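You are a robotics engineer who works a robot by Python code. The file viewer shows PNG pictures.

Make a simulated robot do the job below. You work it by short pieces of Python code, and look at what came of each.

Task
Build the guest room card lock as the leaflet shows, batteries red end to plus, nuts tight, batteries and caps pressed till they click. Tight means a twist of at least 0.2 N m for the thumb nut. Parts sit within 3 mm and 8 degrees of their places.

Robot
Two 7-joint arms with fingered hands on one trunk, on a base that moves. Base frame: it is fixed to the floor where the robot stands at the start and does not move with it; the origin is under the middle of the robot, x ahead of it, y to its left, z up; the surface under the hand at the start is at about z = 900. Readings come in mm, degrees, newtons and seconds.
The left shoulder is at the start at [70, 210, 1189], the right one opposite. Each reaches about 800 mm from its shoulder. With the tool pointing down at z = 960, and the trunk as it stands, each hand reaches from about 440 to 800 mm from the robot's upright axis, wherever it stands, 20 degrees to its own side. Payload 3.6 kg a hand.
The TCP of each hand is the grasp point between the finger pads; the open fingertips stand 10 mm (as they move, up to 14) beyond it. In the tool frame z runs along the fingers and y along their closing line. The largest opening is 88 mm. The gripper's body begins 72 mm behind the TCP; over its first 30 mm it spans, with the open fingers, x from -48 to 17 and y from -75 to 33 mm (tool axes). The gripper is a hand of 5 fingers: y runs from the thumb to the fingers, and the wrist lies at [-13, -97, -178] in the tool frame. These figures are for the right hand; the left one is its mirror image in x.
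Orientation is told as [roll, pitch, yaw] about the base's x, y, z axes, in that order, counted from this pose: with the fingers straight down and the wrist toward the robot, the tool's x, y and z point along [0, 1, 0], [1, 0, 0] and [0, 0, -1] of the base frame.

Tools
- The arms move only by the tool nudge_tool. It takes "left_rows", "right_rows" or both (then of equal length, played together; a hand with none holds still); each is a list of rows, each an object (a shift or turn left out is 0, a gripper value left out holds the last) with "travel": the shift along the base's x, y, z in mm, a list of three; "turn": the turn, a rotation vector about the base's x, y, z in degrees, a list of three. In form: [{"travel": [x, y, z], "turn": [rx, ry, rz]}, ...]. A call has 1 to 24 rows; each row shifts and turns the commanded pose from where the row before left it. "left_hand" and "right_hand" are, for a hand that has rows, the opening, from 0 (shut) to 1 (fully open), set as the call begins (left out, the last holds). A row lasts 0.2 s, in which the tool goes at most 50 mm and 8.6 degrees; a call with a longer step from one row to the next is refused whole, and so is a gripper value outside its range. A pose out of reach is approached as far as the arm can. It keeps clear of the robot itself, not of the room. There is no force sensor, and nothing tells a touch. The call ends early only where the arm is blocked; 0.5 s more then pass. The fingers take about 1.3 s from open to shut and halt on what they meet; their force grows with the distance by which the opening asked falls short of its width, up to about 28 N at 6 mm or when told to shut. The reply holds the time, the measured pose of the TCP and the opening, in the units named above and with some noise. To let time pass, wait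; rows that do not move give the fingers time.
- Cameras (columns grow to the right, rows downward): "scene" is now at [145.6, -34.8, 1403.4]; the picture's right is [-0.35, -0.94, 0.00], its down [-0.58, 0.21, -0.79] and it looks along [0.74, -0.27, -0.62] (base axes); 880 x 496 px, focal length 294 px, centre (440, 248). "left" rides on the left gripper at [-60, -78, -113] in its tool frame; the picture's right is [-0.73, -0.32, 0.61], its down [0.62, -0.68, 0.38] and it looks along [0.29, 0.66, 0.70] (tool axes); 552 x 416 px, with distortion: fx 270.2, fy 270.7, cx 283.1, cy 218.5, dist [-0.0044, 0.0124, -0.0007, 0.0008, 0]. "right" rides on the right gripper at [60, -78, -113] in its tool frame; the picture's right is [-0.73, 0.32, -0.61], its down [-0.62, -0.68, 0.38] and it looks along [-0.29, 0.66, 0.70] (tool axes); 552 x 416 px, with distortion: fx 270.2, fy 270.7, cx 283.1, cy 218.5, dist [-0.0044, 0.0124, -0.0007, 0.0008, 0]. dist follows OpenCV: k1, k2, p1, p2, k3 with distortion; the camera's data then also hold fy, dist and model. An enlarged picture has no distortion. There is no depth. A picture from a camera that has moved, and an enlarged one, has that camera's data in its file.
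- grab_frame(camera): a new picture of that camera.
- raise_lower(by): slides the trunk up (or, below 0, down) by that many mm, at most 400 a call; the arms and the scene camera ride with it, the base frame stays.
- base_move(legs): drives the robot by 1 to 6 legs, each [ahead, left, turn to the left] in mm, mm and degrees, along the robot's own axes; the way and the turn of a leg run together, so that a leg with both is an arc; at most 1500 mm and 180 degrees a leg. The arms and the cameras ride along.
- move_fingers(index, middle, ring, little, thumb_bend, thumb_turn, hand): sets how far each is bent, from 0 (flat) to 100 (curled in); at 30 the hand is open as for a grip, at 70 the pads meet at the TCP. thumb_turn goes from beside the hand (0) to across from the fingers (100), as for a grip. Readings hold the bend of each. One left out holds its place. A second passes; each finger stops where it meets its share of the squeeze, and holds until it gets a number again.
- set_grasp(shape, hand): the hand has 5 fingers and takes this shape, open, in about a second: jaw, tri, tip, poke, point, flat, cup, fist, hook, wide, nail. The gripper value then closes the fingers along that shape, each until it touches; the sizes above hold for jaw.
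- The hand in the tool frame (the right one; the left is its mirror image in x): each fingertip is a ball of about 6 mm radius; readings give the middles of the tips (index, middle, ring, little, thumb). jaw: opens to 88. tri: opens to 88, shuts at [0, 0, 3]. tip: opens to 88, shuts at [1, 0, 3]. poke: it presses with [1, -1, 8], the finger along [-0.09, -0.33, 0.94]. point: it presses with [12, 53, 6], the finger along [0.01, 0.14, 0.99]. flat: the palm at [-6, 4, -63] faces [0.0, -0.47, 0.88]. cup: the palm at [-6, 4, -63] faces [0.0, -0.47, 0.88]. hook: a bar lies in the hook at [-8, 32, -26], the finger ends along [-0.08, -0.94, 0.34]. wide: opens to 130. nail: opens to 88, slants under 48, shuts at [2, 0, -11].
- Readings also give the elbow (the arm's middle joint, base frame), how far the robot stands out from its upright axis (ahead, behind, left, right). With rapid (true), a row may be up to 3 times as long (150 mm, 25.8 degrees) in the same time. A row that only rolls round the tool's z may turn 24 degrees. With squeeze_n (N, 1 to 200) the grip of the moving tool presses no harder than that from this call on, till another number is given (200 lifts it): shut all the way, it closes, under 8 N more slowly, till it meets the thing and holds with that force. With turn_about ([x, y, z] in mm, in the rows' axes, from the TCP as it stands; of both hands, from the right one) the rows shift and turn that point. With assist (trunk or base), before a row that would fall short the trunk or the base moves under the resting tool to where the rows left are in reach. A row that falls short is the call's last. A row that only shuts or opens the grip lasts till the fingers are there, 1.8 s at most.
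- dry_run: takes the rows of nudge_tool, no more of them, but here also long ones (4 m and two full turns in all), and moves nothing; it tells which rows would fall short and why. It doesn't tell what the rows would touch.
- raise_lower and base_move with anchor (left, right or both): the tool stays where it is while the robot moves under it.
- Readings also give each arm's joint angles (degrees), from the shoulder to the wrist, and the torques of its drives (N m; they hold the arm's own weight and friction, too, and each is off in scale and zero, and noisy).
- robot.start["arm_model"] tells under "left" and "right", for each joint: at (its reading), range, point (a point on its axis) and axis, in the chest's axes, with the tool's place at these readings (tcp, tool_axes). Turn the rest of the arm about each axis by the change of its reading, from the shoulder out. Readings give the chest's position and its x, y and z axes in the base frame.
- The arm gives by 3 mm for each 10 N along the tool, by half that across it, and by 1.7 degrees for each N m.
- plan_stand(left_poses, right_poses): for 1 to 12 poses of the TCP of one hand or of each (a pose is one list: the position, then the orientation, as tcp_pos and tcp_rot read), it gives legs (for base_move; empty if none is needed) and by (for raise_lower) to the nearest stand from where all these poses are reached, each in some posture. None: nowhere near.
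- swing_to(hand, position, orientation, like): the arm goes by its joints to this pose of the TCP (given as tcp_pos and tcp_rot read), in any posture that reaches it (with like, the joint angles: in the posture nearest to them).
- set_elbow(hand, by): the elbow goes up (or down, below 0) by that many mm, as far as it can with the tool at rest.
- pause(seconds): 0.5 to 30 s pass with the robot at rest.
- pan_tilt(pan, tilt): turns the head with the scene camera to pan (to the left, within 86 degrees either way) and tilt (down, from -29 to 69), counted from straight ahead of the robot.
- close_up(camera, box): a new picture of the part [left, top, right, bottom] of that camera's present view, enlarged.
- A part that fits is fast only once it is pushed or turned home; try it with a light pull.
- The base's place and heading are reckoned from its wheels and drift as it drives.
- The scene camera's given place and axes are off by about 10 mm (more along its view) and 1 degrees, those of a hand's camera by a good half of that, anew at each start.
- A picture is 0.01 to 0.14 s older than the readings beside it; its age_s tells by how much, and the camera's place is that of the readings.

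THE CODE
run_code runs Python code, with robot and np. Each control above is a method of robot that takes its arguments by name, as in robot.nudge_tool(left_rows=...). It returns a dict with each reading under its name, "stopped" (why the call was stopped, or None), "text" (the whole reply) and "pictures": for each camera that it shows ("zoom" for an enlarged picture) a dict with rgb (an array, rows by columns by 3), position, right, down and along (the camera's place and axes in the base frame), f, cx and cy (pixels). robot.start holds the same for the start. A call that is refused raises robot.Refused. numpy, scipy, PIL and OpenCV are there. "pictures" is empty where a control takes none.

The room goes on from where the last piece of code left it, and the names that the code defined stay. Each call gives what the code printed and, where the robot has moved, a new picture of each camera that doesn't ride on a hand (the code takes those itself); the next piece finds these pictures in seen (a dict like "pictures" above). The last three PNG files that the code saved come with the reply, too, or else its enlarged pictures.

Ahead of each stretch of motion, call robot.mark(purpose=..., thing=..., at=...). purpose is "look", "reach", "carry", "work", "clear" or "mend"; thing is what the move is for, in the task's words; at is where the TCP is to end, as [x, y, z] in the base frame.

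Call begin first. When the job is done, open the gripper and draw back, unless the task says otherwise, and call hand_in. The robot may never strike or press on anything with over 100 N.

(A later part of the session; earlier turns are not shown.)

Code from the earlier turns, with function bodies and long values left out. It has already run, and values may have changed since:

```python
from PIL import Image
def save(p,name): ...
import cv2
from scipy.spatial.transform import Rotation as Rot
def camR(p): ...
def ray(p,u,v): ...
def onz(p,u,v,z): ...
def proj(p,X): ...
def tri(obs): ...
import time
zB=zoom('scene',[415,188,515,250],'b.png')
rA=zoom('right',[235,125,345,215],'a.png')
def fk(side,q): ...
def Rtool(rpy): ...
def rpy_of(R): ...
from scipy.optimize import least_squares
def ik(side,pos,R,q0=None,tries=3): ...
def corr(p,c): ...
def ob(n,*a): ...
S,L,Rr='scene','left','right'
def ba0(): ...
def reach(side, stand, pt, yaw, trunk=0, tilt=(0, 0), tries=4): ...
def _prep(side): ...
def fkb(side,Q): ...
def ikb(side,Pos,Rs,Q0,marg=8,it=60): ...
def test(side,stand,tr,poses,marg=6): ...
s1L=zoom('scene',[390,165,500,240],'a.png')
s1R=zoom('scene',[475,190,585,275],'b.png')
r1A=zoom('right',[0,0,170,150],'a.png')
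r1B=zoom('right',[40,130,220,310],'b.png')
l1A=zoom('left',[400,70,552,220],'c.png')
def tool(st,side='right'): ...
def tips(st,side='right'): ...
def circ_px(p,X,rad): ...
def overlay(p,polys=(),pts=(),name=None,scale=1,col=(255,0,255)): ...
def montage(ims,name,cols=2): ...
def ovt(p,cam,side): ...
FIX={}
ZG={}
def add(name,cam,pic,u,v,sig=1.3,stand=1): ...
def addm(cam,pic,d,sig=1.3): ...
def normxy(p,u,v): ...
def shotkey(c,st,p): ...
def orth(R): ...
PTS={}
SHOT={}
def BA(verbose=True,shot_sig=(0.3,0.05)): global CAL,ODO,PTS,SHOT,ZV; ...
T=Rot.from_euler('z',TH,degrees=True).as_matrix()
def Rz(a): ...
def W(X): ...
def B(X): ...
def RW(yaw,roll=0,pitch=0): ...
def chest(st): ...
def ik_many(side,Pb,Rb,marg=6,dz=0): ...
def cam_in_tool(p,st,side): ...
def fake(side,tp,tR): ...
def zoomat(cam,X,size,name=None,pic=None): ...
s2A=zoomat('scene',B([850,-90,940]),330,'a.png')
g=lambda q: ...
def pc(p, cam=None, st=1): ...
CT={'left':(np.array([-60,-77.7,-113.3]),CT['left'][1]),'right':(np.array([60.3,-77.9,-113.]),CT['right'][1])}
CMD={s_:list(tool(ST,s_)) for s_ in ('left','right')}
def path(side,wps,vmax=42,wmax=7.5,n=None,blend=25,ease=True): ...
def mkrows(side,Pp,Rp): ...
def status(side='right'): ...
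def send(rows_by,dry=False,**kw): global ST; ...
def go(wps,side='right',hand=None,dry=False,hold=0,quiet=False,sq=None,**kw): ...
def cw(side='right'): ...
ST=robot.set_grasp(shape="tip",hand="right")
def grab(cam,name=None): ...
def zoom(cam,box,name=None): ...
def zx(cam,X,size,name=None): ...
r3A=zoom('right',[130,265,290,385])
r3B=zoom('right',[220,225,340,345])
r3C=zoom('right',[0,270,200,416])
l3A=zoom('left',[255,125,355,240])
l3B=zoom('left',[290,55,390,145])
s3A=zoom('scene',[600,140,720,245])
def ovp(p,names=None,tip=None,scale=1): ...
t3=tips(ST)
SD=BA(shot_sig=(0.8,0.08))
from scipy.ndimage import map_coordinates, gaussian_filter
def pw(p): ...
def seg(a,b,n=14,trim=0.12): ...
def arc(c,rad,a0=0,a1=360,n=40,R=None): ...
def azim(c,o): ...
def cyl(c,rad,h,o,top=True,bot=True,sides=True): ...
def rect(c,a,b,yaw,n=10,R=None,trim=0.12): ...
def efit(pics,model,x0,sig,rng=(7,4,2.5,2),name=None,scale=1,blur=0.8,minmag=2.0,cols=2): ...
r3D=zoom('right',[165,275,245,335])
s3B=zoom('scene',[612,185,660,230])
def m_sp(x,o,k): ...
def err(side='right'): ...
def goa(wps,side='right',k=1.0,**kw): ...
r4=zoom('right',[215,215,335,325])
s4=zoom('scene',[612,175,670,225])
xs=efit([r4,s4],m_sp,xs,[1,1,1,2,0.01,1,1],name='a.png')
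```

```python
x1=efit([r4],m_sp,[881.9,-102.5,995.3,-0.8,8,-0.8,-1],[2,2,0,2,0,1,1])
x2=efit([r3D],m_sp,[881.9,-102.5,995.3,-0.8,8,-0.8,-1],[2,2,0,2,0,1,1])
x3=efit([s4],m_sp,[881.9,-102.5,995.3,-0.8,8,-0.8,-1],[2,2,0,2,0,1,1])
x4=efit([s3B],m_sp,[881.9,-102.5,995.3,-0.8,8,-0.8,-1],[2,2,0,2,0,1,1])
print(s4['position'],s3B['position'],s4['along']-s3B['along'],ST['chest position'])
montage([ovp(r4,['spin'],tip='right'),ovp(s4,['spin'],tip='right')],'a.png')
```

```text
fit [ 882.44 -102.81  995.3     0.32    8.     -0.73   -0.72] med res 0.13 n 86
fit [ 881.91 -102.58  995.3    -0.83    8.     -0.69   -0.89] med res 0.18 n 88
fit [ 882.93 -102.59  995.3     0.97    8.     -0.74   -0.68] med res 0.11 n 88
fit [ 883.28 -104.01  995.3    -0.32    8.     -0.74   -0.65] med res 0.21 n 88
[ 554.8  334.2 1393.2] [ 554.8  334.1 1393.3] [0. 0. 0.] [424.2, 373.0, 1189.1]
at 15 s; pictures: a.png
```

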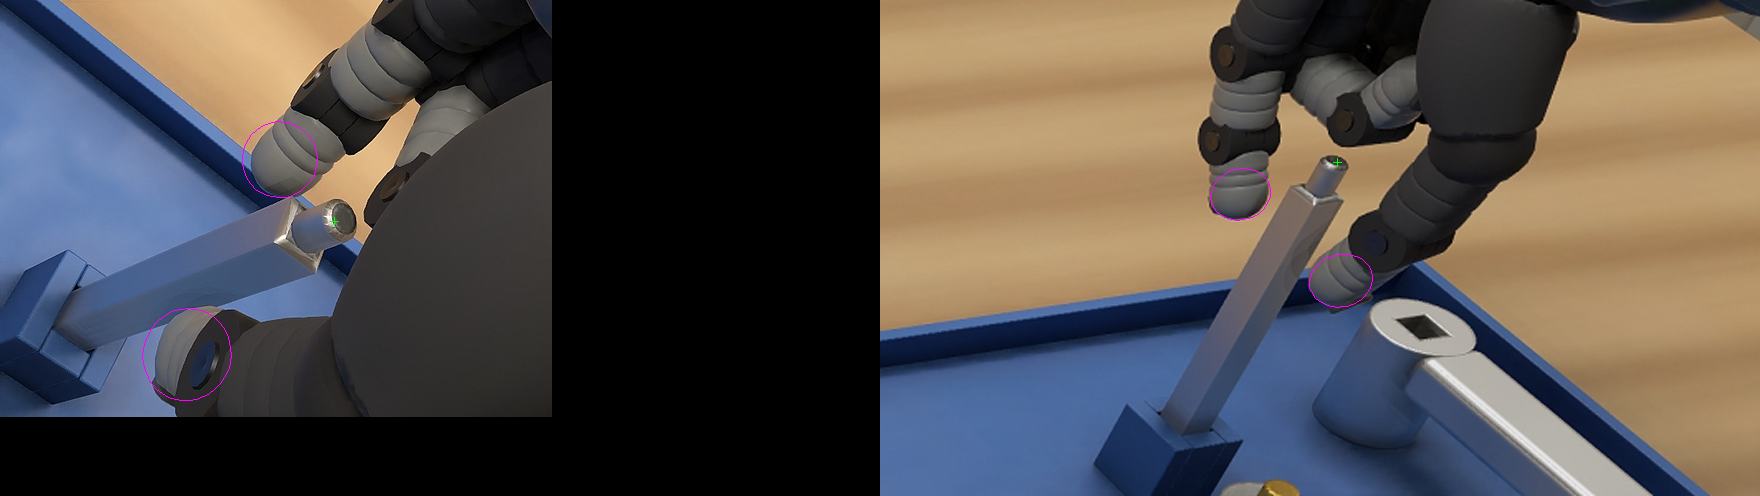

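```python
c=cw()
go([(c[0]+0.7,c[1]-1.8,c[2])],quiet=True)
status()
def grip(w,sq=None,side='right'):
    ex={side+'_hand':float(w)}
    if sq is not None: ex['squeeze_n']=sq
    send({side:[{"travel":[0,0,0]}]},**ex); status(side); print('tips',ST[side+'_fingertips'][0],ST[side+'_fingertips'][1],ST[side+'_fingertips'][4],ST[side+'_bend'])
grip(0,18)
r5=zoom('right',[215,215,335,325]); s5=zoom('scene',[612,175,670,225])
x1=efit([r5],m_sp,x1,[2,2,0,2,0,1,1])
montage([ovp(r5,['spin'],tip='right'),ovp(s5,['spin'],tip='right')],'a.png')
```

```text
right t 15.5 W [ 881.89 -101.63  985.7 ] rpy [-0.2  0.5 -0.7] err [-1.45  1.26  0.3 ] [-0.19  0.5   0.11] w 21.8 q [54.5, 104.6, -77.0, 58.3, 128.2, -43.6, -32.8] stopped None
right t 17.2 W [ 881.92 -101.73  985.6 ] rpy [-0.2  0.5 -0.7] err [-1.42  1.17  0.2 ] [-0.19  0.5   0.11] w 2.1 q [54.6, 104.6, -77.0, 58.3, 128.3, -43.6, -32.8] stopped None
tips [1.5, 6.3, 3.2] [-6.7, -3.4, -46.7] [-1.1, -6.1, 2.3] [69.0, 98.0, 99.0, 100.0, 69.0, 100.0]
fit [ 883.82 -103.75  995.3     8.16    8.      0.18    0.26] med res 0.17 n 73
at 17 s; pictures: scene, a.png
```

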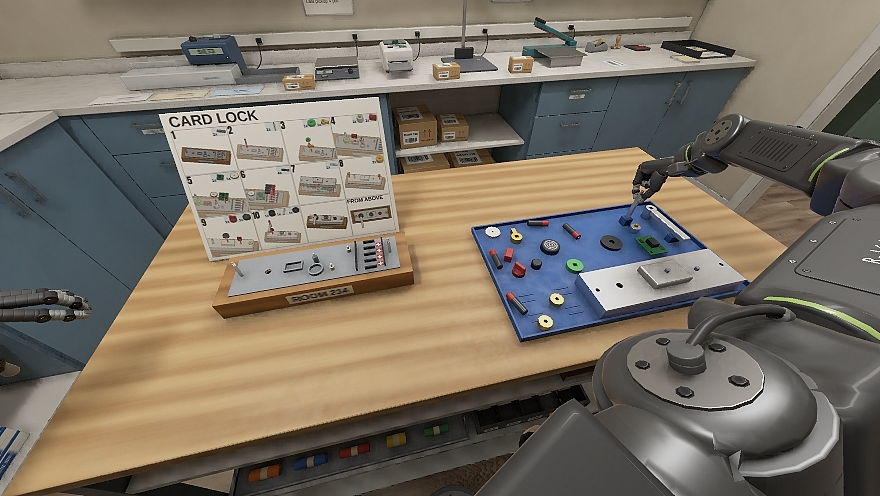

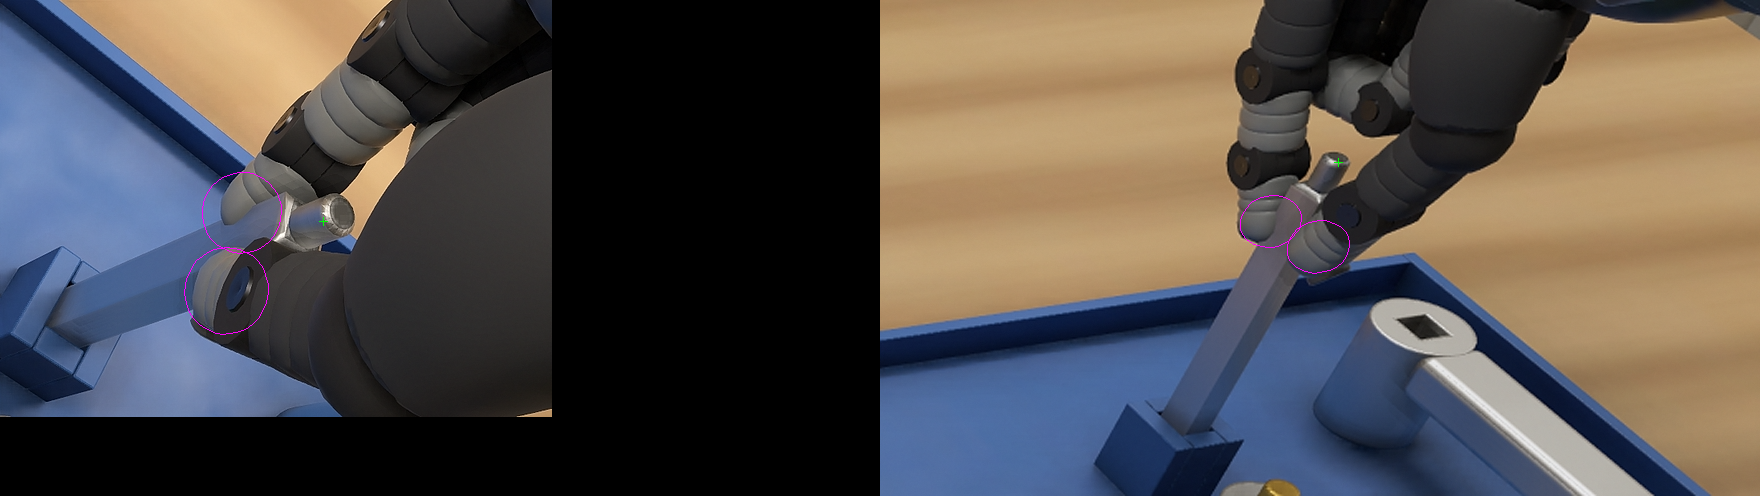

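```python
robot.mark(purpose="carry",thing="the spindle",at=B([873.6,714.9,1010]).tolist())
c=cw()
go([(c[0]-0.5,c[1],c[2]+30)],hand=0,sq=9,vmax=8)
print(ST['right_fingertips'][0],ST['right_fingertips'][4])
r6=zoom('right',[180,215,335,335]); s6=zoom('scene',[605,165,675,230])
x1=efit([r6],m_sp,x1+[0,0,30,0,0,0,0],[2,2,0,5,0,2,2],rng=(12,7,4,2),name='b.png')
montage([ovp(r6,['spin'],tip='right'),ovp(s6,['spin'],tip='right')],'a.png')
```

```text
right t 18.9 W [ 882.07 -102.2  1014.6 ] rpy [-0.2  0.5 -0.7] err [-0.77  0.69 -0.8 ] [-0.19  0.5   0.11] w 2.5 q [53.6, 106.1, -71.3, 58.6, 124.5, -47.8, -30.4] stopped None
[0.6, 8.2, 2.6] [0.8, -7.4, 3.0]
fit [ 884.44 -104.59 1025.3    -2.92    8.      0.73    2.66] med res 0.3 n 76
at 19 s; pictures: scene, b.png, a.png
```

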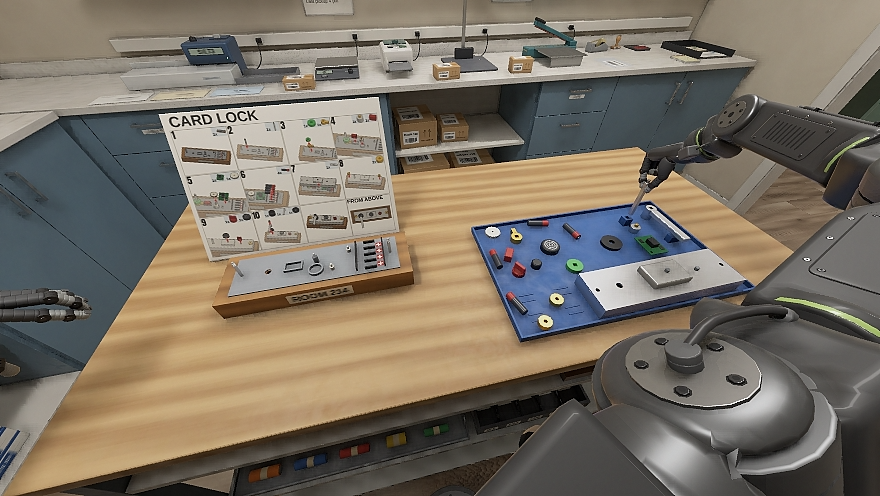

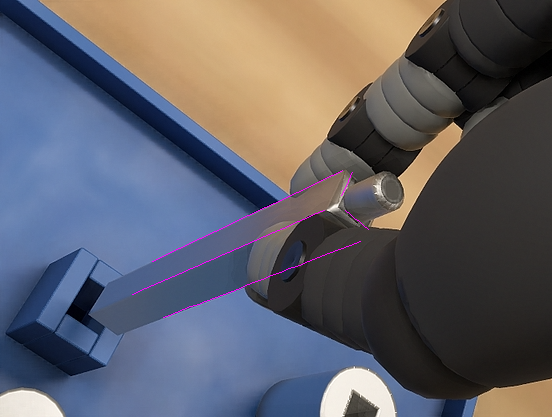

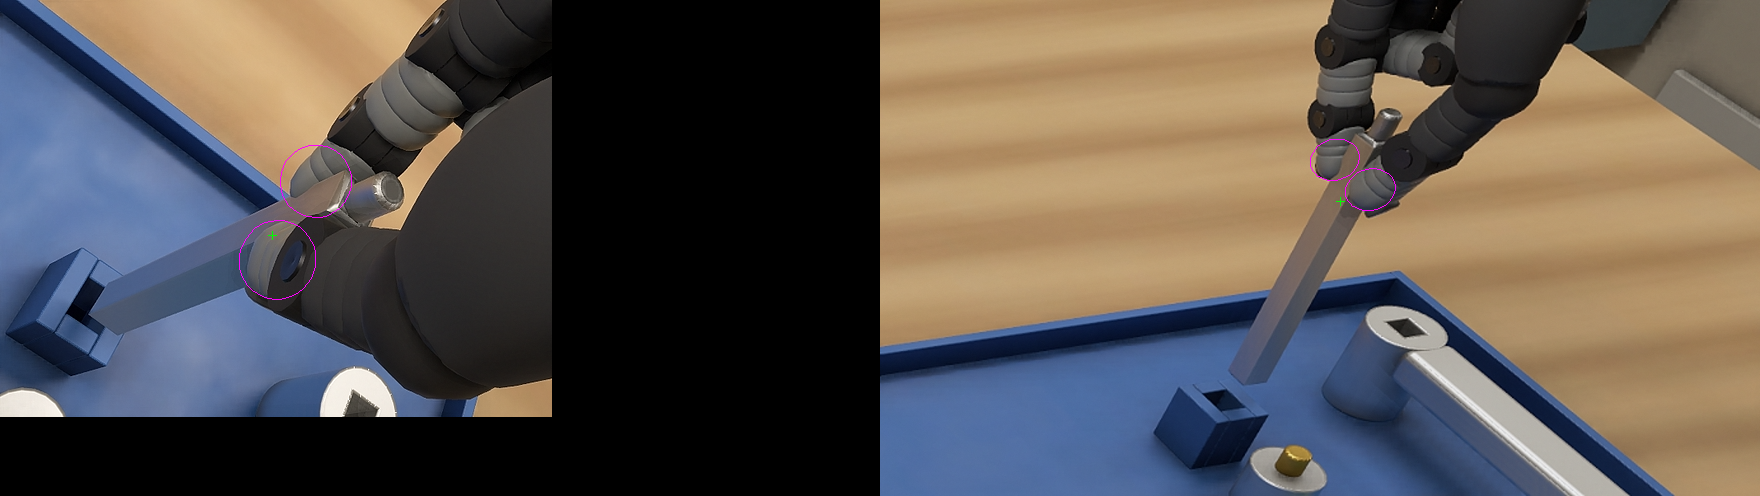

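```python
wp=[(880,-40,1060,0),(875,300,1088,0),(873,650,1085,0),(872.5,716,1042,0)]
go(wp,dry=True) if False else None
go(wp,vmax=45)
r7=zx('right',[873.6,714.9,985],130); s7=zx('scene',[873.6,714.9,995],210); l7=zx('left',[873.6,714.9,995],170)
montage([overlay(r7),overlay(l7)],'a.png'); save(s7,'b.png'); print(cam_in_tool(r7,ST,'right')[0])
```

```text
right t 26.1 W [ 871.85  715.77 1041.2 ] rpy [-0.   0.3  0.1] err [-0.65 -0.23 -0.8 ] [-0.   0.3  0.1] w 2.7 q [112.8, 7.4, -119.0, 76.6, 80.4, -71.5, 95.2] stopped None
[  58.83  -78.71 -113.19]
at 26 s; pictures: scene, a.png, b.png
```

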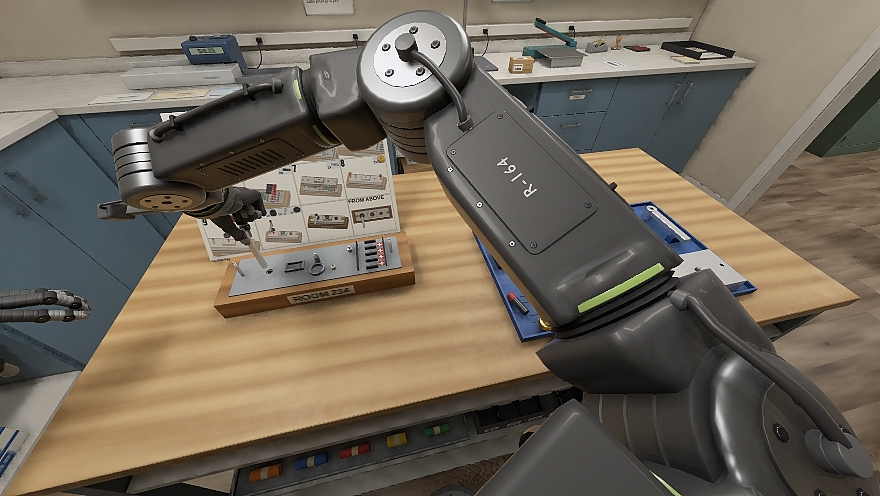

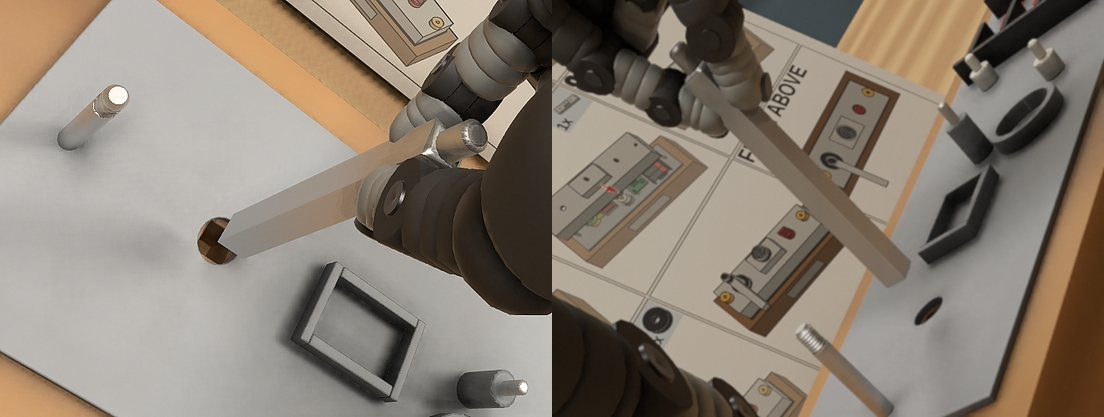

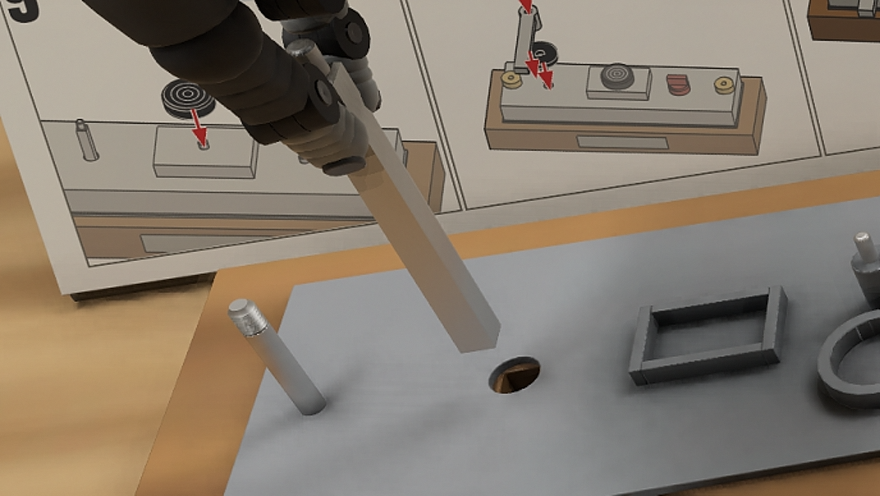

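```python
def efit(pics,model,x0,sig,rng=(7,4,2.5,2),name=None,scale=1,blur=0.8,minmag=2.0,cols=2,csig=0.0,ref=None,quiet=False,masks=None):
    """model(x,campos,k)->curves in W; ref(campos,k)->fixed curves; csig>0 frees a small shift of each camera"""
    global LASTP,LASTSD
    pics=[dict(pw(p)) for p in pics]; nx=len(x0); n=len(pics)
    x0=np.r_[np.array(x0,float),np.zeros(3*n)]; x=x0.copy(); sig=np.r_[np.array(sig,float),np.repeat(np.ones(n)*csig,3)]; fr=sig>0
    ims=[gaussian_filter(np.asarray(p['rgb']).astype(float),(blur,blur,0)) for p in pics]
    REF=[ref(p['position'],k) if ref else [] for k,p in enumerate(pics)]
    def curves(xx,k): return list(model(xx[:nx],pics[k]['position'],k))+REF[k]
    def pj(k,X,xx):
        p=pics[k]; c=(X-p['position']-xx[nx+3*k:nx+3*k+3])@camR(p); c[:,2]=np.maximum(c[:,2],5)
        return c[:,:2]/c[:,2:]*[p['f'],p.get('fy',p['f'])]+[p['cx'],p['cy']]
    for R_ in rng:
        data=[]
        for k,(p,im) in enumerate(zip(pics,ims)):
            U=[pj(k,c,x) for c in curves(x,k)]
            Tn=np.concatenate([np.gradient(u,axis=0) for u in U]); U=np.concatenate(U); N=Tn[:,::-1]*[1,-1]; N/=np.linalg.norm(N,axis=1)[:,None]+1e-9
            d=np.arange(-R_-0.5,R_+0.51,0.25); SPt=U[:,None]+d[None,:,None]*N[:,None]
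            prof=np.stack([map_coordinates(im[...,c],[SPt[...,1],SPt[...,0]],order=1,mode='nearest') for c in range(3)],-1)
            gm=np.linalg.norm(prof[:,4:]-prof[:,:-4],axis=-1); dd=d[2:-2]
            j=(gm*np.exp(-0.5*(dd/R_)**2)).argmax(1); mag=gm[range(len(j)),j]
            h,w=im.shape[:2]; ok=(mag>minmag)&(j>0)&(j<len(dd)-1)&(U[:,0]>2)&(U[:,0]<w-3)&(U[:,1]>2)&(U[:,1]<h-3)
            if masks and masks.get(k) is not None:
                for pol in masks[k]:
                    pol=np.array(pol,np.float32); ok&=np.array([cv2.pointPolygonTest(pol,(float(a),float(b)),False)<0 for a,b in U])
            data.append((U+dd[j][:,None]*N,N,ok))
        def f(y):
            xx=x.copy(); xx[fr]=y
            return np.r_[np.concatenate([((pj(k,np.concatenate(curves(xx,k)),xx)-Tg)*N).sum(1)[ok] for k,(Tg,N,ok) in enumerate(data)]),(y-x0[fr])/sig[fr]]
        s_=least_squares(f,x[fr],loss='cauchy',f_scale=max(0.7,R_/3),max_nfev=25,xtol=1e-7); x[fr]=s_.x
    sd=np.zeros(len(x)); sd[fr]=np.sqrt(np.diag(np.linalg.pinv(s_.jac.T@s_.jac))); LASTSD=sd[:nx]
    if name: montage([overlay(p,[pj(k,c,x) for c in curves(x,k) if np.abs(pj(k,c,x)).max()<5000],scale=scale) for k,p in enumerate(pics)],name,cols=min(cols,n))
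    for k,p in enumerate(pics): p['position']=p['position']+x[nx+3*k:nx+3*k+3]
    LASTP=pics
    if not quiet: print('fit',x[:nx],'sd',sd[:nx],'res',np.median(np.abs(s_.fun)).round(2),'n',len(s_.fun),'' if not np.any(csig) else x[nx:].reshape(-1,3).round(1).tolist())
    return x[:nx]
LK=dict(uc=873.6,vc=620,yaw=0,zp=947.9,pa=91,pb=312.8,hv=94.9,hr=6.2,sv=142,sz=985.4,sr=3.1,fv=46.8,fa=22.5,fb=34.6,fz=953.6,fw=3,ru=-18.4,rv=4,rro=14,rri=11,rz=953.8,gu=4.9,gv=4,gr=5,gz=964.5,gpr=2,gpz=972.6,p1u=-21,p1v=-27,p2u=21,p2v=-59,pr=4.5,pz=956,ppr=2,ppz=962.9)
def lockm(P,o,which='plate hole studL studR frame ring gpost pins'):
    R=Rz(P['yaw']); X=lambda u,v,z:np.array([P['uc'],P['vc'],0])+R@[u,v,z]; out=[]; w=which.split()
    if 'plate' in w: out+=rect(X(0,0,P['zp']),P['pa'],P['pb'],P['yaw'],n=40,trim=0.02)
    if 'hole' in w: out+=[arc(X(0,P['hv'],P['zp']),P['hr'])]
    for nm,s_ in (('studL',1),('studR',-1)):
        if nm in w: out+=cyl(X(0,s_*P['sv'],P['sz']-11),P['sr'],P['sz']-11-P['zp'],o,top=False)
    if 'frame' in w: out+=rect(X(0,P['fv'],P['fz']),P['fa'],P['fb'],P['yaw'])+rect(X(0,P['fv'],P['fz']),P['fa']-2*P['fw'],P['fb']-2*P['fw'],P['yaw'])
    if 'ring' in w: out+=cyl(X(P['ru'],P['rv'],P['rz']),P['rro'],P['rz']-P['zp'],o,sides=False)+[arc(X(P['ru'],P['rv'],P['rz']),P['rri'])]
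    if 'gpost' in w: out+=cyl(X(P['gu'],P['gv'],P['gz']),P['gr'],P['gz']-P['zp'],o)+cyl(X(P['gu'],P['gv'],P['gpz']),P['gpr'],P['gpz']-P['gz'],o,bot=False)
    for a,b,nm in (('p1u','p1v','pin1'),('p2u','p2v','pin2')):
        if 'pins' in w or nm in w: out+=cyl(X(P[a],P[b],P['pz']),P['pr'],P['pz']-P['zp'],o)+cyl(X(P[a],P[b],P['ppz']),P['ppr'],P['ppz']-P['pz'],o,bot=False)
    return out
r7B=zoom('right',[230,310,400,416]); r7C=zoom('right',[140,215,290,345])
for q_,c_ in ((r1A,'right'),(r1B,'right'),(l1A,'left')): q_['_cam']=c_
keys=list(LK); t0=time.time()
pics=[r7B,r7C,r1A,l3A,l3B,l1A,s1L,s1R]
xk=efit(pics,lambda x,o,k:lockm(dict(zip(keys,x)),o),[LK[k] for k in keys],[0.7]*len(keys),rng=(4,2.5,2),csig=0.5,quiet=True)
LK2=dict(zip(keys,xk)); print({k:round(float(v),2) for k,v in LK2.items()},time.time()-t0)
ims=[overlay(p_,[proj(p_,c) for c in lockm(LK2,p_['position']) if ((c-p_['position'])@p_['along']).min()>10]) for p_ in LASTP]
montage(ims[:6],'a.png',cols=3); montage(ims[6:],'b.png')
```

```text
{'uc': 873.65, 'vc': 620.04, 'yaw': 0.0, 'zp': 948.18, 'pa': 91.63, 'pb': 313.28, 'hv': 94.93, 'hr': 6.02, 'sv': 141.83, 'sz': 985.4, 'sr': 2.89, 'fv': 47.03, 'fa': 22.28, 'fb': 34.37, 'fz': 953.98, 'fw': 2.56, 'ru': -17.82, 'rv': 3.97, 'rro': 14.33, 'rri': 11.43, 'rz': 954.09, 'gu': 4.88, 'gv': 4.0, 'gr': 4.86, 'gz': 964.37, 'gpr': 1.38, 'gpz': 972.52, 'p1u': -20.82, 'p1v': -27.02, 'p2u': 21.06, 'p2v': -58.94, 'pr': 4.35, 'pz': 955.99, 'ppr': 1.92, 'ppz': 962.54} 18.06422734260559
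at 26 s; pictures: a.png, b.png
```

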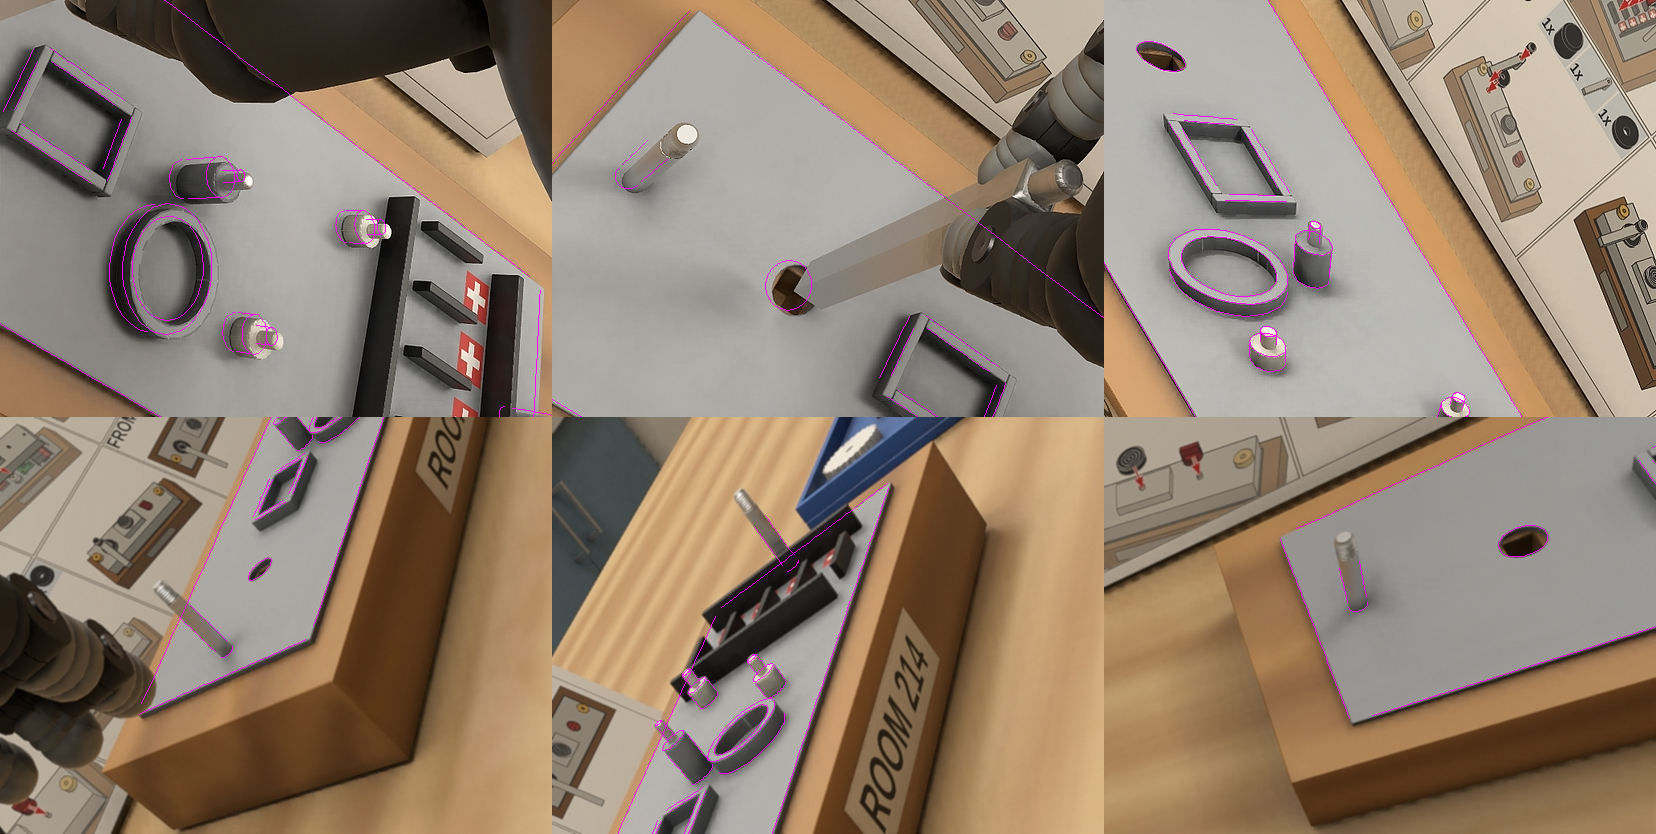

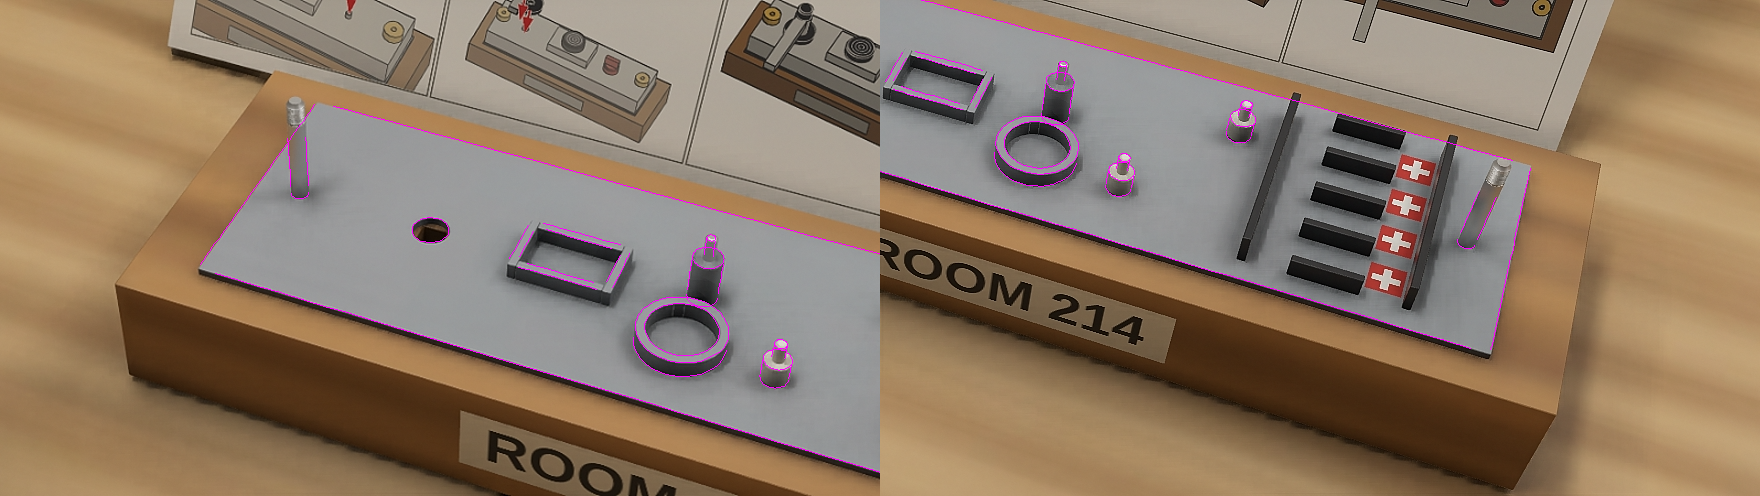

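```python
LK=dict(uc=873.6,vc=620,yaw=0,zp=948.1,pa=91.3,pb=313,hv=95,hr=6.05,sv=142,sz=985.4,sr=2.95,fv=47,fa=22.4,fb=34.5,fz=954.05,fw=2.6,ru=-18,rv=4,rro=14.3,rri=11.4,rz=954.1,gu=5,gv=4,gr=4.9,gz=964.4,gpr=1.9,gpz=972.5,p1u=-21,p1v=-27,p2u=21,p2v=-59,pr=4.4,pz=956.1,ppr=1.95,ppz=962.6)
def coarse(p,curves,R_=14,blur=1.0):
    """best image shift of the curves"""
    im=gaussian_filter(np.asarray(p['rgb']).astype(float),(blur,blur,0)); gy,gx=np.gradient(im,axis=(0,1))
    cs=[c for c in curves if ((c-p['position'])@p['along']).min()>10]; U=[proj(p,c) for c in cs]
    Tn=np.concatenate([np.gradient(u,axis=0) for u in U]); U=np.concatenate(U); N=Tn[:,::-1]*[1,-1]; N/=np.linalg.norm(N,axis=1)[:,None]+1e-9
    h,w=im.shape[:2]; ok=(U[:,0]>R_)&(U[:,0]<w-R_-1)&(U[:,1]>R_)&(U[:,1]<h-R_-1); U=U[ok]; N=N[ok]; X=np.concatenate(cs)[ok]
    if len(U)<5: return np.zeros(3)
    best=(-1,0,0)
    for dx in range(-R_,R_+1):
        for dy in range(-R_,R_+1):
            i=np.clip(np.round(U[:,1]+dy).astype(int),0,h-1); j=np.clip(np.round(U[:,0]+dx).astype(int),0,w-1)
            g_=np.linalg.norm(gx[i,j]*N[:,:1]+gy[i,j]*N[:,1:],axis=1); sc=np.mean(np.minimum(g_,12))*(1-0.1*(dx*dx+dy*dy)/R_**2)
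            if sc>best[0]: best=(sc,dx,dy)
    dep=np.median((X-p['position'])@p['along'])
    return (best[1]*np.array(p['right'])+best[2]*np.array(p['down']))*dep/p['f']   # shift of the model in W
def tcp_based(p):
    if p.get('_cam') not in ('left','right') or '_st' not in p: return p
    tp,tR=tool(p['_st'],p['_cam']); q=dict(p); q['position']=tp+tR@CT[p['_cam']][0]; return q
def reg(p,ref,R_=12,csig=1.2,quiet=False):
    q=dict(pw(tcp_based(p))); p0=q['position'].copy()
    q['position']=q['position']-coarse(q,ref(q['position'],0),R_)
    efit([q],lambda x,o,k:[],[],[],rng=(3,2,1.5),csig=csig,ref=ref,quiet=True); q=LASTP[0]
    if not quiet: print(p.get('_cam'),'reg shift',q['position']-p0,'vs cam reading',q['position']-pw(p)['position'])
    return q
def show(pics,fn,name,cols=3,scale=1):
    montage([overlay(p_,[proj(p_,c) for c in fn(p_['position'],k) if ((c-p_['position'])@p_['along']).min()>10],scale=scale) for k,p_ in enumerate(pics)],name,cols=min(cols,len(pics)))
refA=lambda o,k:lockm(LK,o)
G=[reg(p_,refA) for p_ in (r7B,r7C,r7,l7,s7)]
show(G[:4],refA,'a.png',cols=2)
def m_sp2(x,o,k):
    u,v,zb,yaw,tx,ty,Lg=x; a=8; R=Rot.from_euler('xy',[tx,ty],degrees=True).as_matrix()@Rz(yaw); c=np.array([u,v,zb])
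    cs=[(1,1),(-1,1),(-1,-1)] if k<2 else [(-1,1),(-1,-1),(1,-1)]
    P=[c+R@[sx*a/2,sy*a/2,0] for sx,sy in cs]
    return [seg(p_,p_+R@[0,0,58],24,0.03) for p_ in P]+[seg(P[0],P[1],8,.15),seg(P[1],P[2],8,.15)]
print(tri([(G[2],219,239),(G[3],352,281),(G[4],462,352)]))
```

```text
right reg shift [-0.32  0.96  0.33] vs cam reading [0.48 2.43 0.14]
right reg shift [-0.18  0.58 -0.44] vs cam reading [ 0.63  2.05 -0.63]
right reg shift [-0.06  0.58 -0.47] vs cam reading [ 0.75  2.05 -0.66]
left reg shift [-0.71 -0.23  0.88] vs cam reading [-0.    0.81  0.17]
scene reg shift [-0.14 -1.06 -0.67] vs cam reading [-0.14 -1.06 -0.67]
(array([868.36, 719.77, 963.7 ]), [0.36, 0.32, 0.33])
at 26 s; pictures: a.png
```

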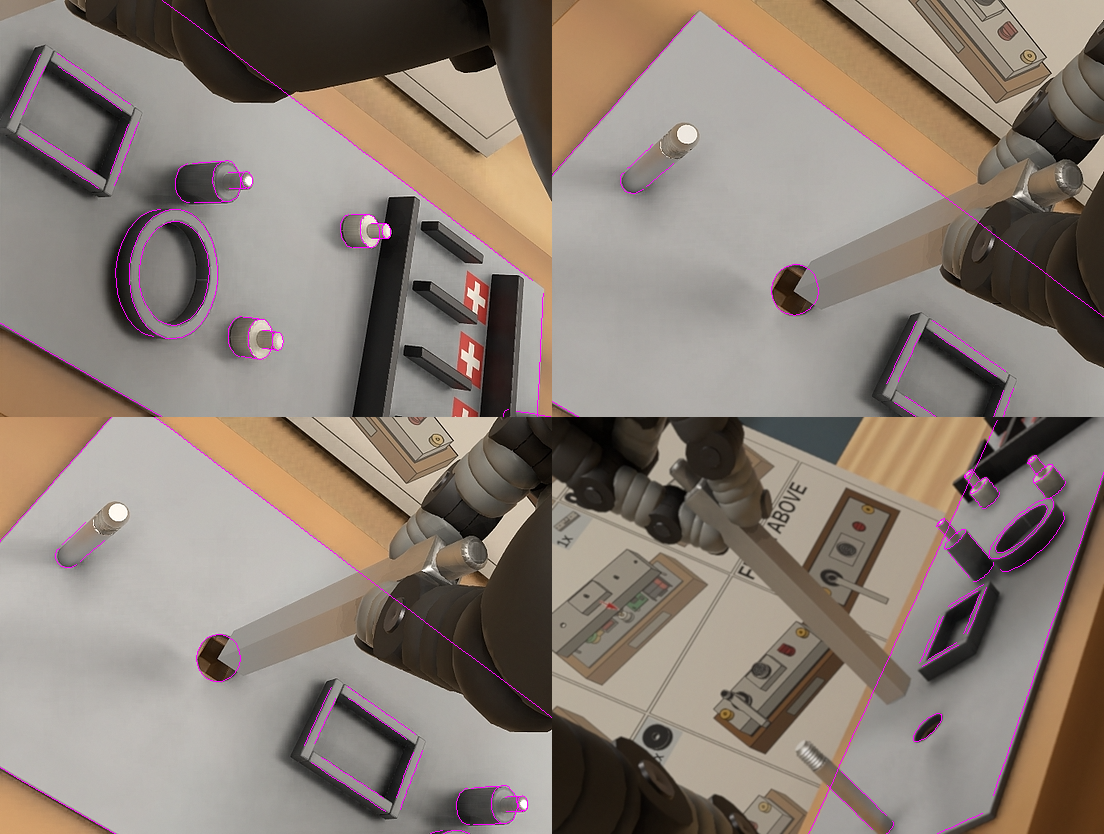

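```python
xs=efit([G[1],G[3],G[4]],m_sp2,[872.4,715.8,963.7,-2,1,1,88],[1,1,1,4,2,2,0],rng=(5,3,2,1.5),name='a.png',cols=3)
r7H=zx('right',[873.6,715,948],45,'b.png')
```

```text
fit [871.29 715.92 964.46   0.55  -0.16   0.91  88.  ] sd [0.05 0.04 0.09 0.34 0.07 0.1  0.  ] res 0.22 n 264
at 26 s; pictures: b.png
```

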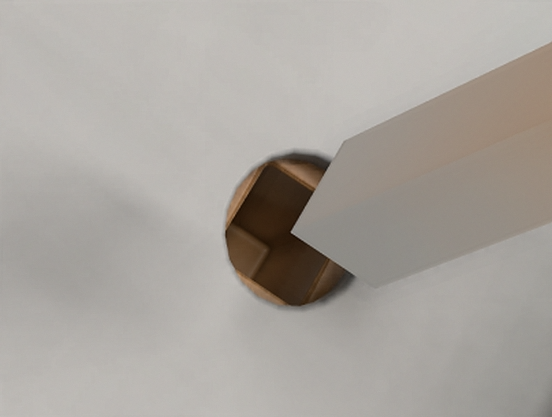

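```python
show(LASTP,lambda o,k:m_sp2(xs,o,k),'b.png',cols=2)
def rel(d,rv=(0,0,0),about=None,side='right',**kw):
    """shift d and turn rv (work frame, degrees) about a work-frame point"""
    c=cw(side); Rw=Rot.from_rotvec(np.radians(rv)).as_matrix()
    p_=c+np.array(d,float)
    if about is not None: a=np.array(about,float)-err(side); p_=a+Rw@(c-a)+np.array(d,float)
    return go([tuple(p_)+(T@Rw@T.T@CMD[side][1],)],side=side,**kw)
rel([2.3,-0.9,-12],(0.1,-0.8,-0.4),about=xs[:3],vmax=6)
def three(X,sr=110,sl=130,ss=170,ref=refA,quiet=False):
    return [reg(zx(c_,X,s_),ref,quiet=quiet) for c_,s_ in (('right',sr),('left',sl),('scene',ss))]
G=three([873.6,715,970])
xs=efit(G,m_sp2,xs+[2.3,-0.9,-12,-0.4,0.1,-0.8,0],[1,1,1,4,2,2,0],rng=(6,3,2,1.5),name='a.png',cols=2)
```

```text
right t 27.6 W [ 872.86  714.19 1028.3 ] rpy [ 0.  -0.8 -0.4] err [-0.87 -0.77 -1.7 ] [-0.1  0.   0. ] w 2.7 q [112.5, 6.8, -121.0, 77.4, 79.4, -70.1, 97.7] stopped None
right reg shift [0.01 1.35 0.02] vs cam reading [-0.24  1.28 -0.98]
left reg shift [-0.08 -1.18  0.56] vs cam reading [ 0.7  -0.02 -0.04]
scene reg shift [ 0.62 -0.65 -1.38] vs cam reading [ 0.62 -0.65 -1.38]
fit [873.42 714.8  952.04   0.23  -0.23   0.02  88.  ] sd [0.05 0.03 0.07 0.29 0.06 0.08 0.  ] res 0.22 n 261
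at 28 s; pictures: scene, b.png, a.png
```

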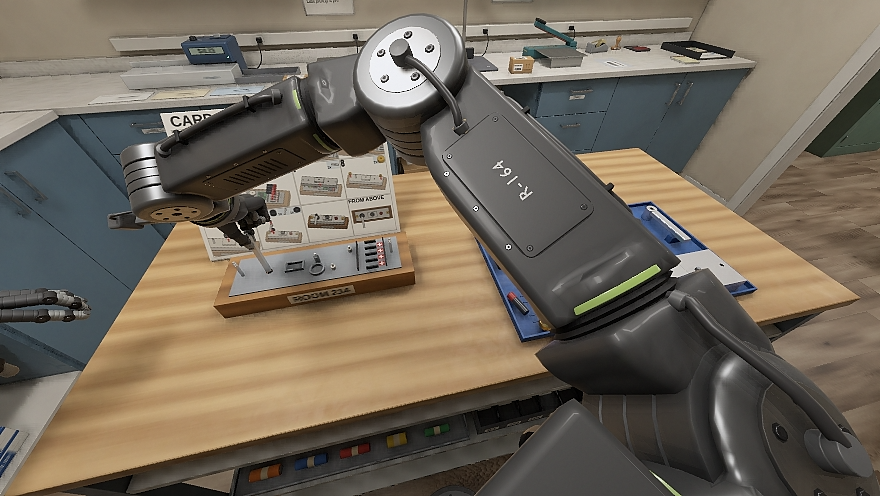

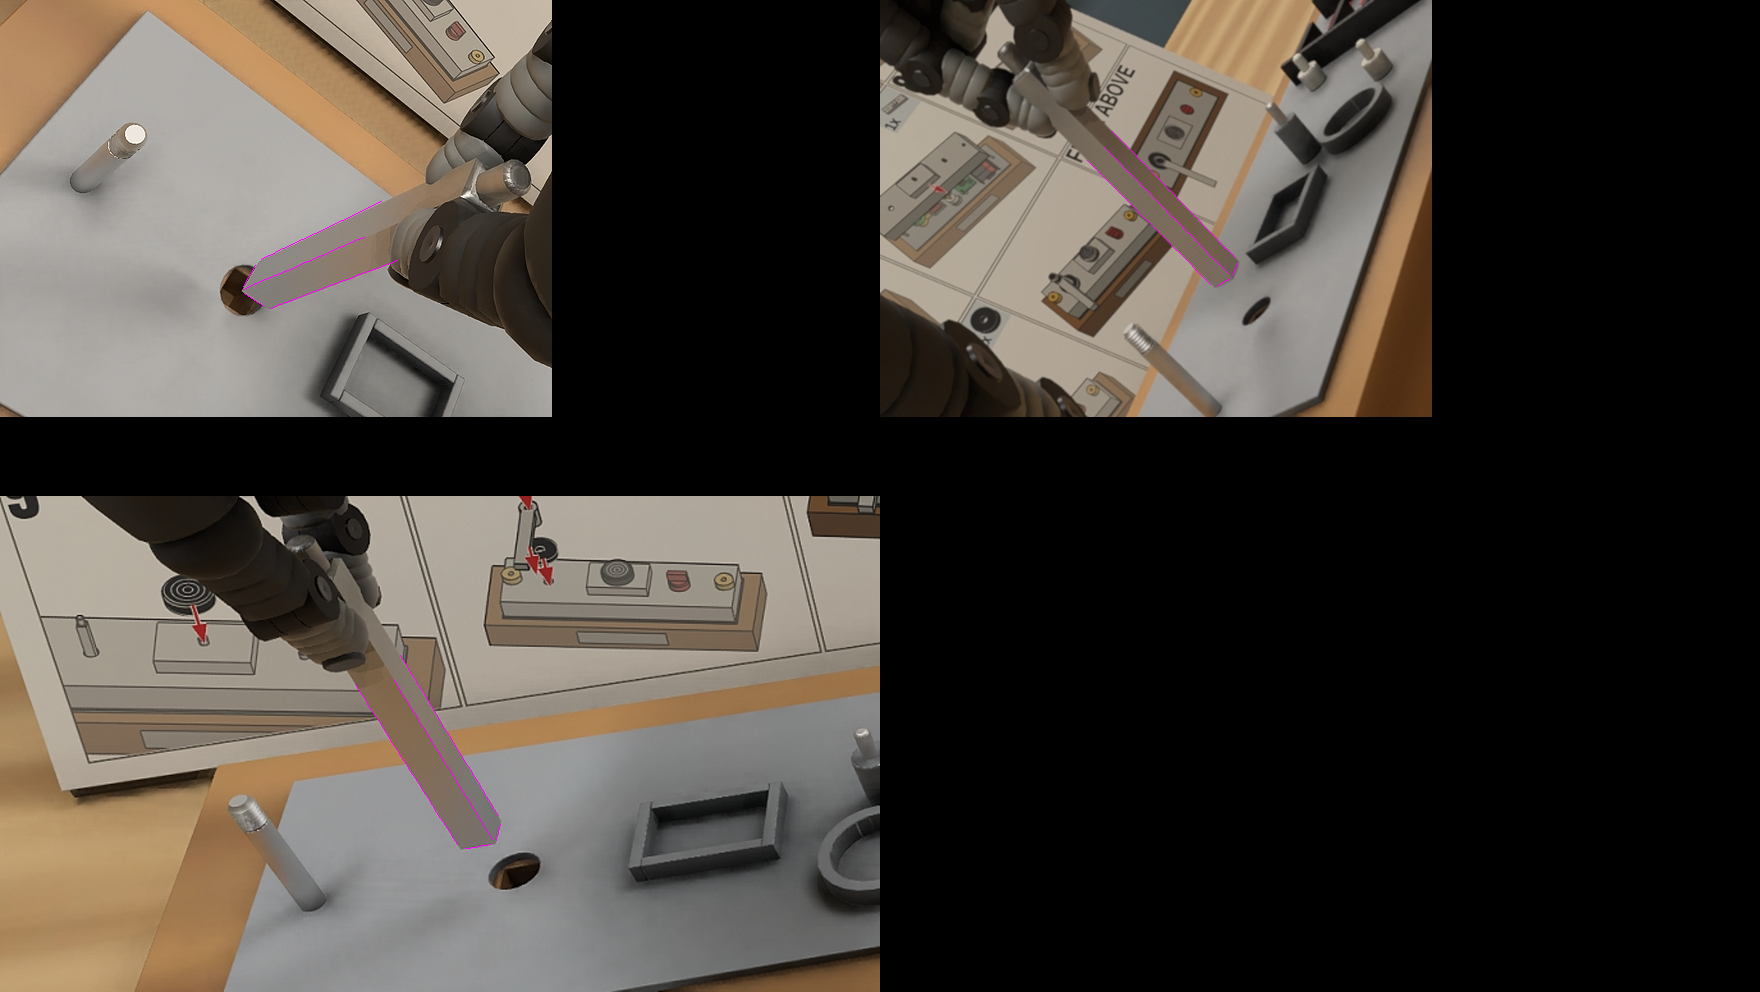

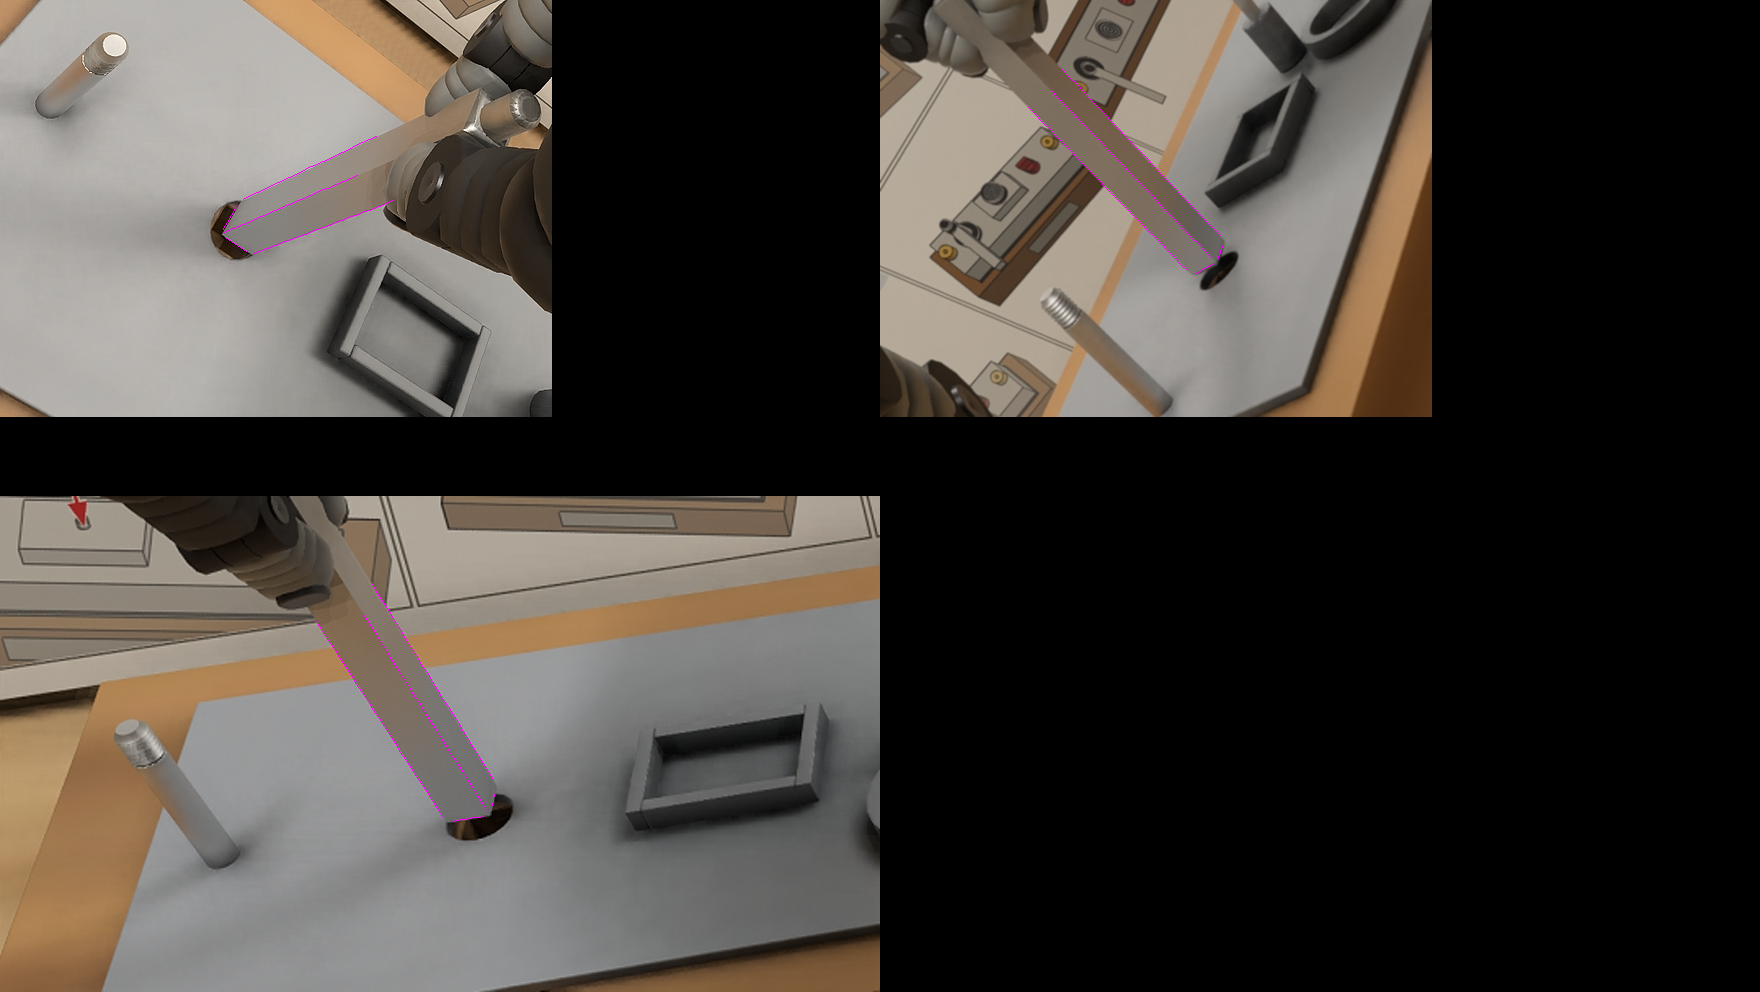

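```python
def montage(ims,name,cols=2):
    if len({i.size for i in ims})>1:
        ims=[i if i.width<=552 else i.resize((740,417),Image.LANCZOS).crop((94,0,646,417)) for i in ims]
    w=max(i.width for i in ims);h=max(i.height for i in ims); rows=(len(ims)+cols-1)//cols
    M=Image.new('RGB',(w*cols,h*rows))
    for k,i in enumerate(ims): M.paste(i,((k%cols)*w,(k//cols)*h))
    M.save(name)
q=dict(pw(tcp_based(r7H))); q['position']=q['position']+[-0.1,0.58,-0.45]
for zz in (945,935,930,925,920,915): print(zz,onz(q,268,250,zz))
rel([0.15,0.15,-17],vmax=4)
G=three([873.6,715,975])
def m_sp3(x,o,k):
    u,v,zt,yaw,tx,ty=x; a=8; R=Rot.from_euler('xy',[tx,ty],degrees=True).as_matrix()@Rz(yaw); c=np.array([u,v,zt])
    az=azim(c,o); cs=[(1,1),(-1,1),(-1,-1)] if az>0 else [(-1,1),(-1,-1),(1,-1)]
    P=[c+R@[sx*a/2,sy*a/2,0] for sx,sy in cs]; d=R[:,2]
    return [seg(p_-d*20,p_-d*(zt-951),24,0.0) for p_ in P]+[arc(c+d*7.6,2.9,R=R)]
xt=efit(G,m_sp3,[873.6,715,935+88,0,0,0],[1,1,3,4,2,2],rng=(6,3,2,1.5),name='a.png',cols=3)
```

```text
945 [872.03 715.18 945.  ]
935 [875.42 712.49 935.  ]
930 [877.12 711.15 930.  ]
925 [878.81 709.81 925.  ]
920 [880.51 708.47 920.  ]
915 [882.21 707.12 915.  ]
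right t 29.0 W [ 872.29  715.69 1012.1 ] rpy [-0.1 -0.8 -0.4] err [-1.59  0.58 -0.9 ] [-0.2  0.   0. ] w 2.7 q [110.8, 6.4, -121.6, 77.1, 78.0, -69.4, 98.9] stopped None
right reg shift [0.25 0.5  0.6 ] vs cam reading [ 0.19  0.69 -0.51]
left reg shift [-0.12 -0.89  0.75] vs cam reading [0.59 0.14 0.04]
scene reg shift [ 0.93 -0.37 -1.71] vs cam reading [ 0.93 -0.37 -1.71]
fit [ 873.26  716.11 1023.21    0.47   -0.57   -0.1 ] sd [0.05 0.04 0.05 0.3  0.04 0.06] res 0.25 n 331
at 29 s; pictures: scene, a.png
```

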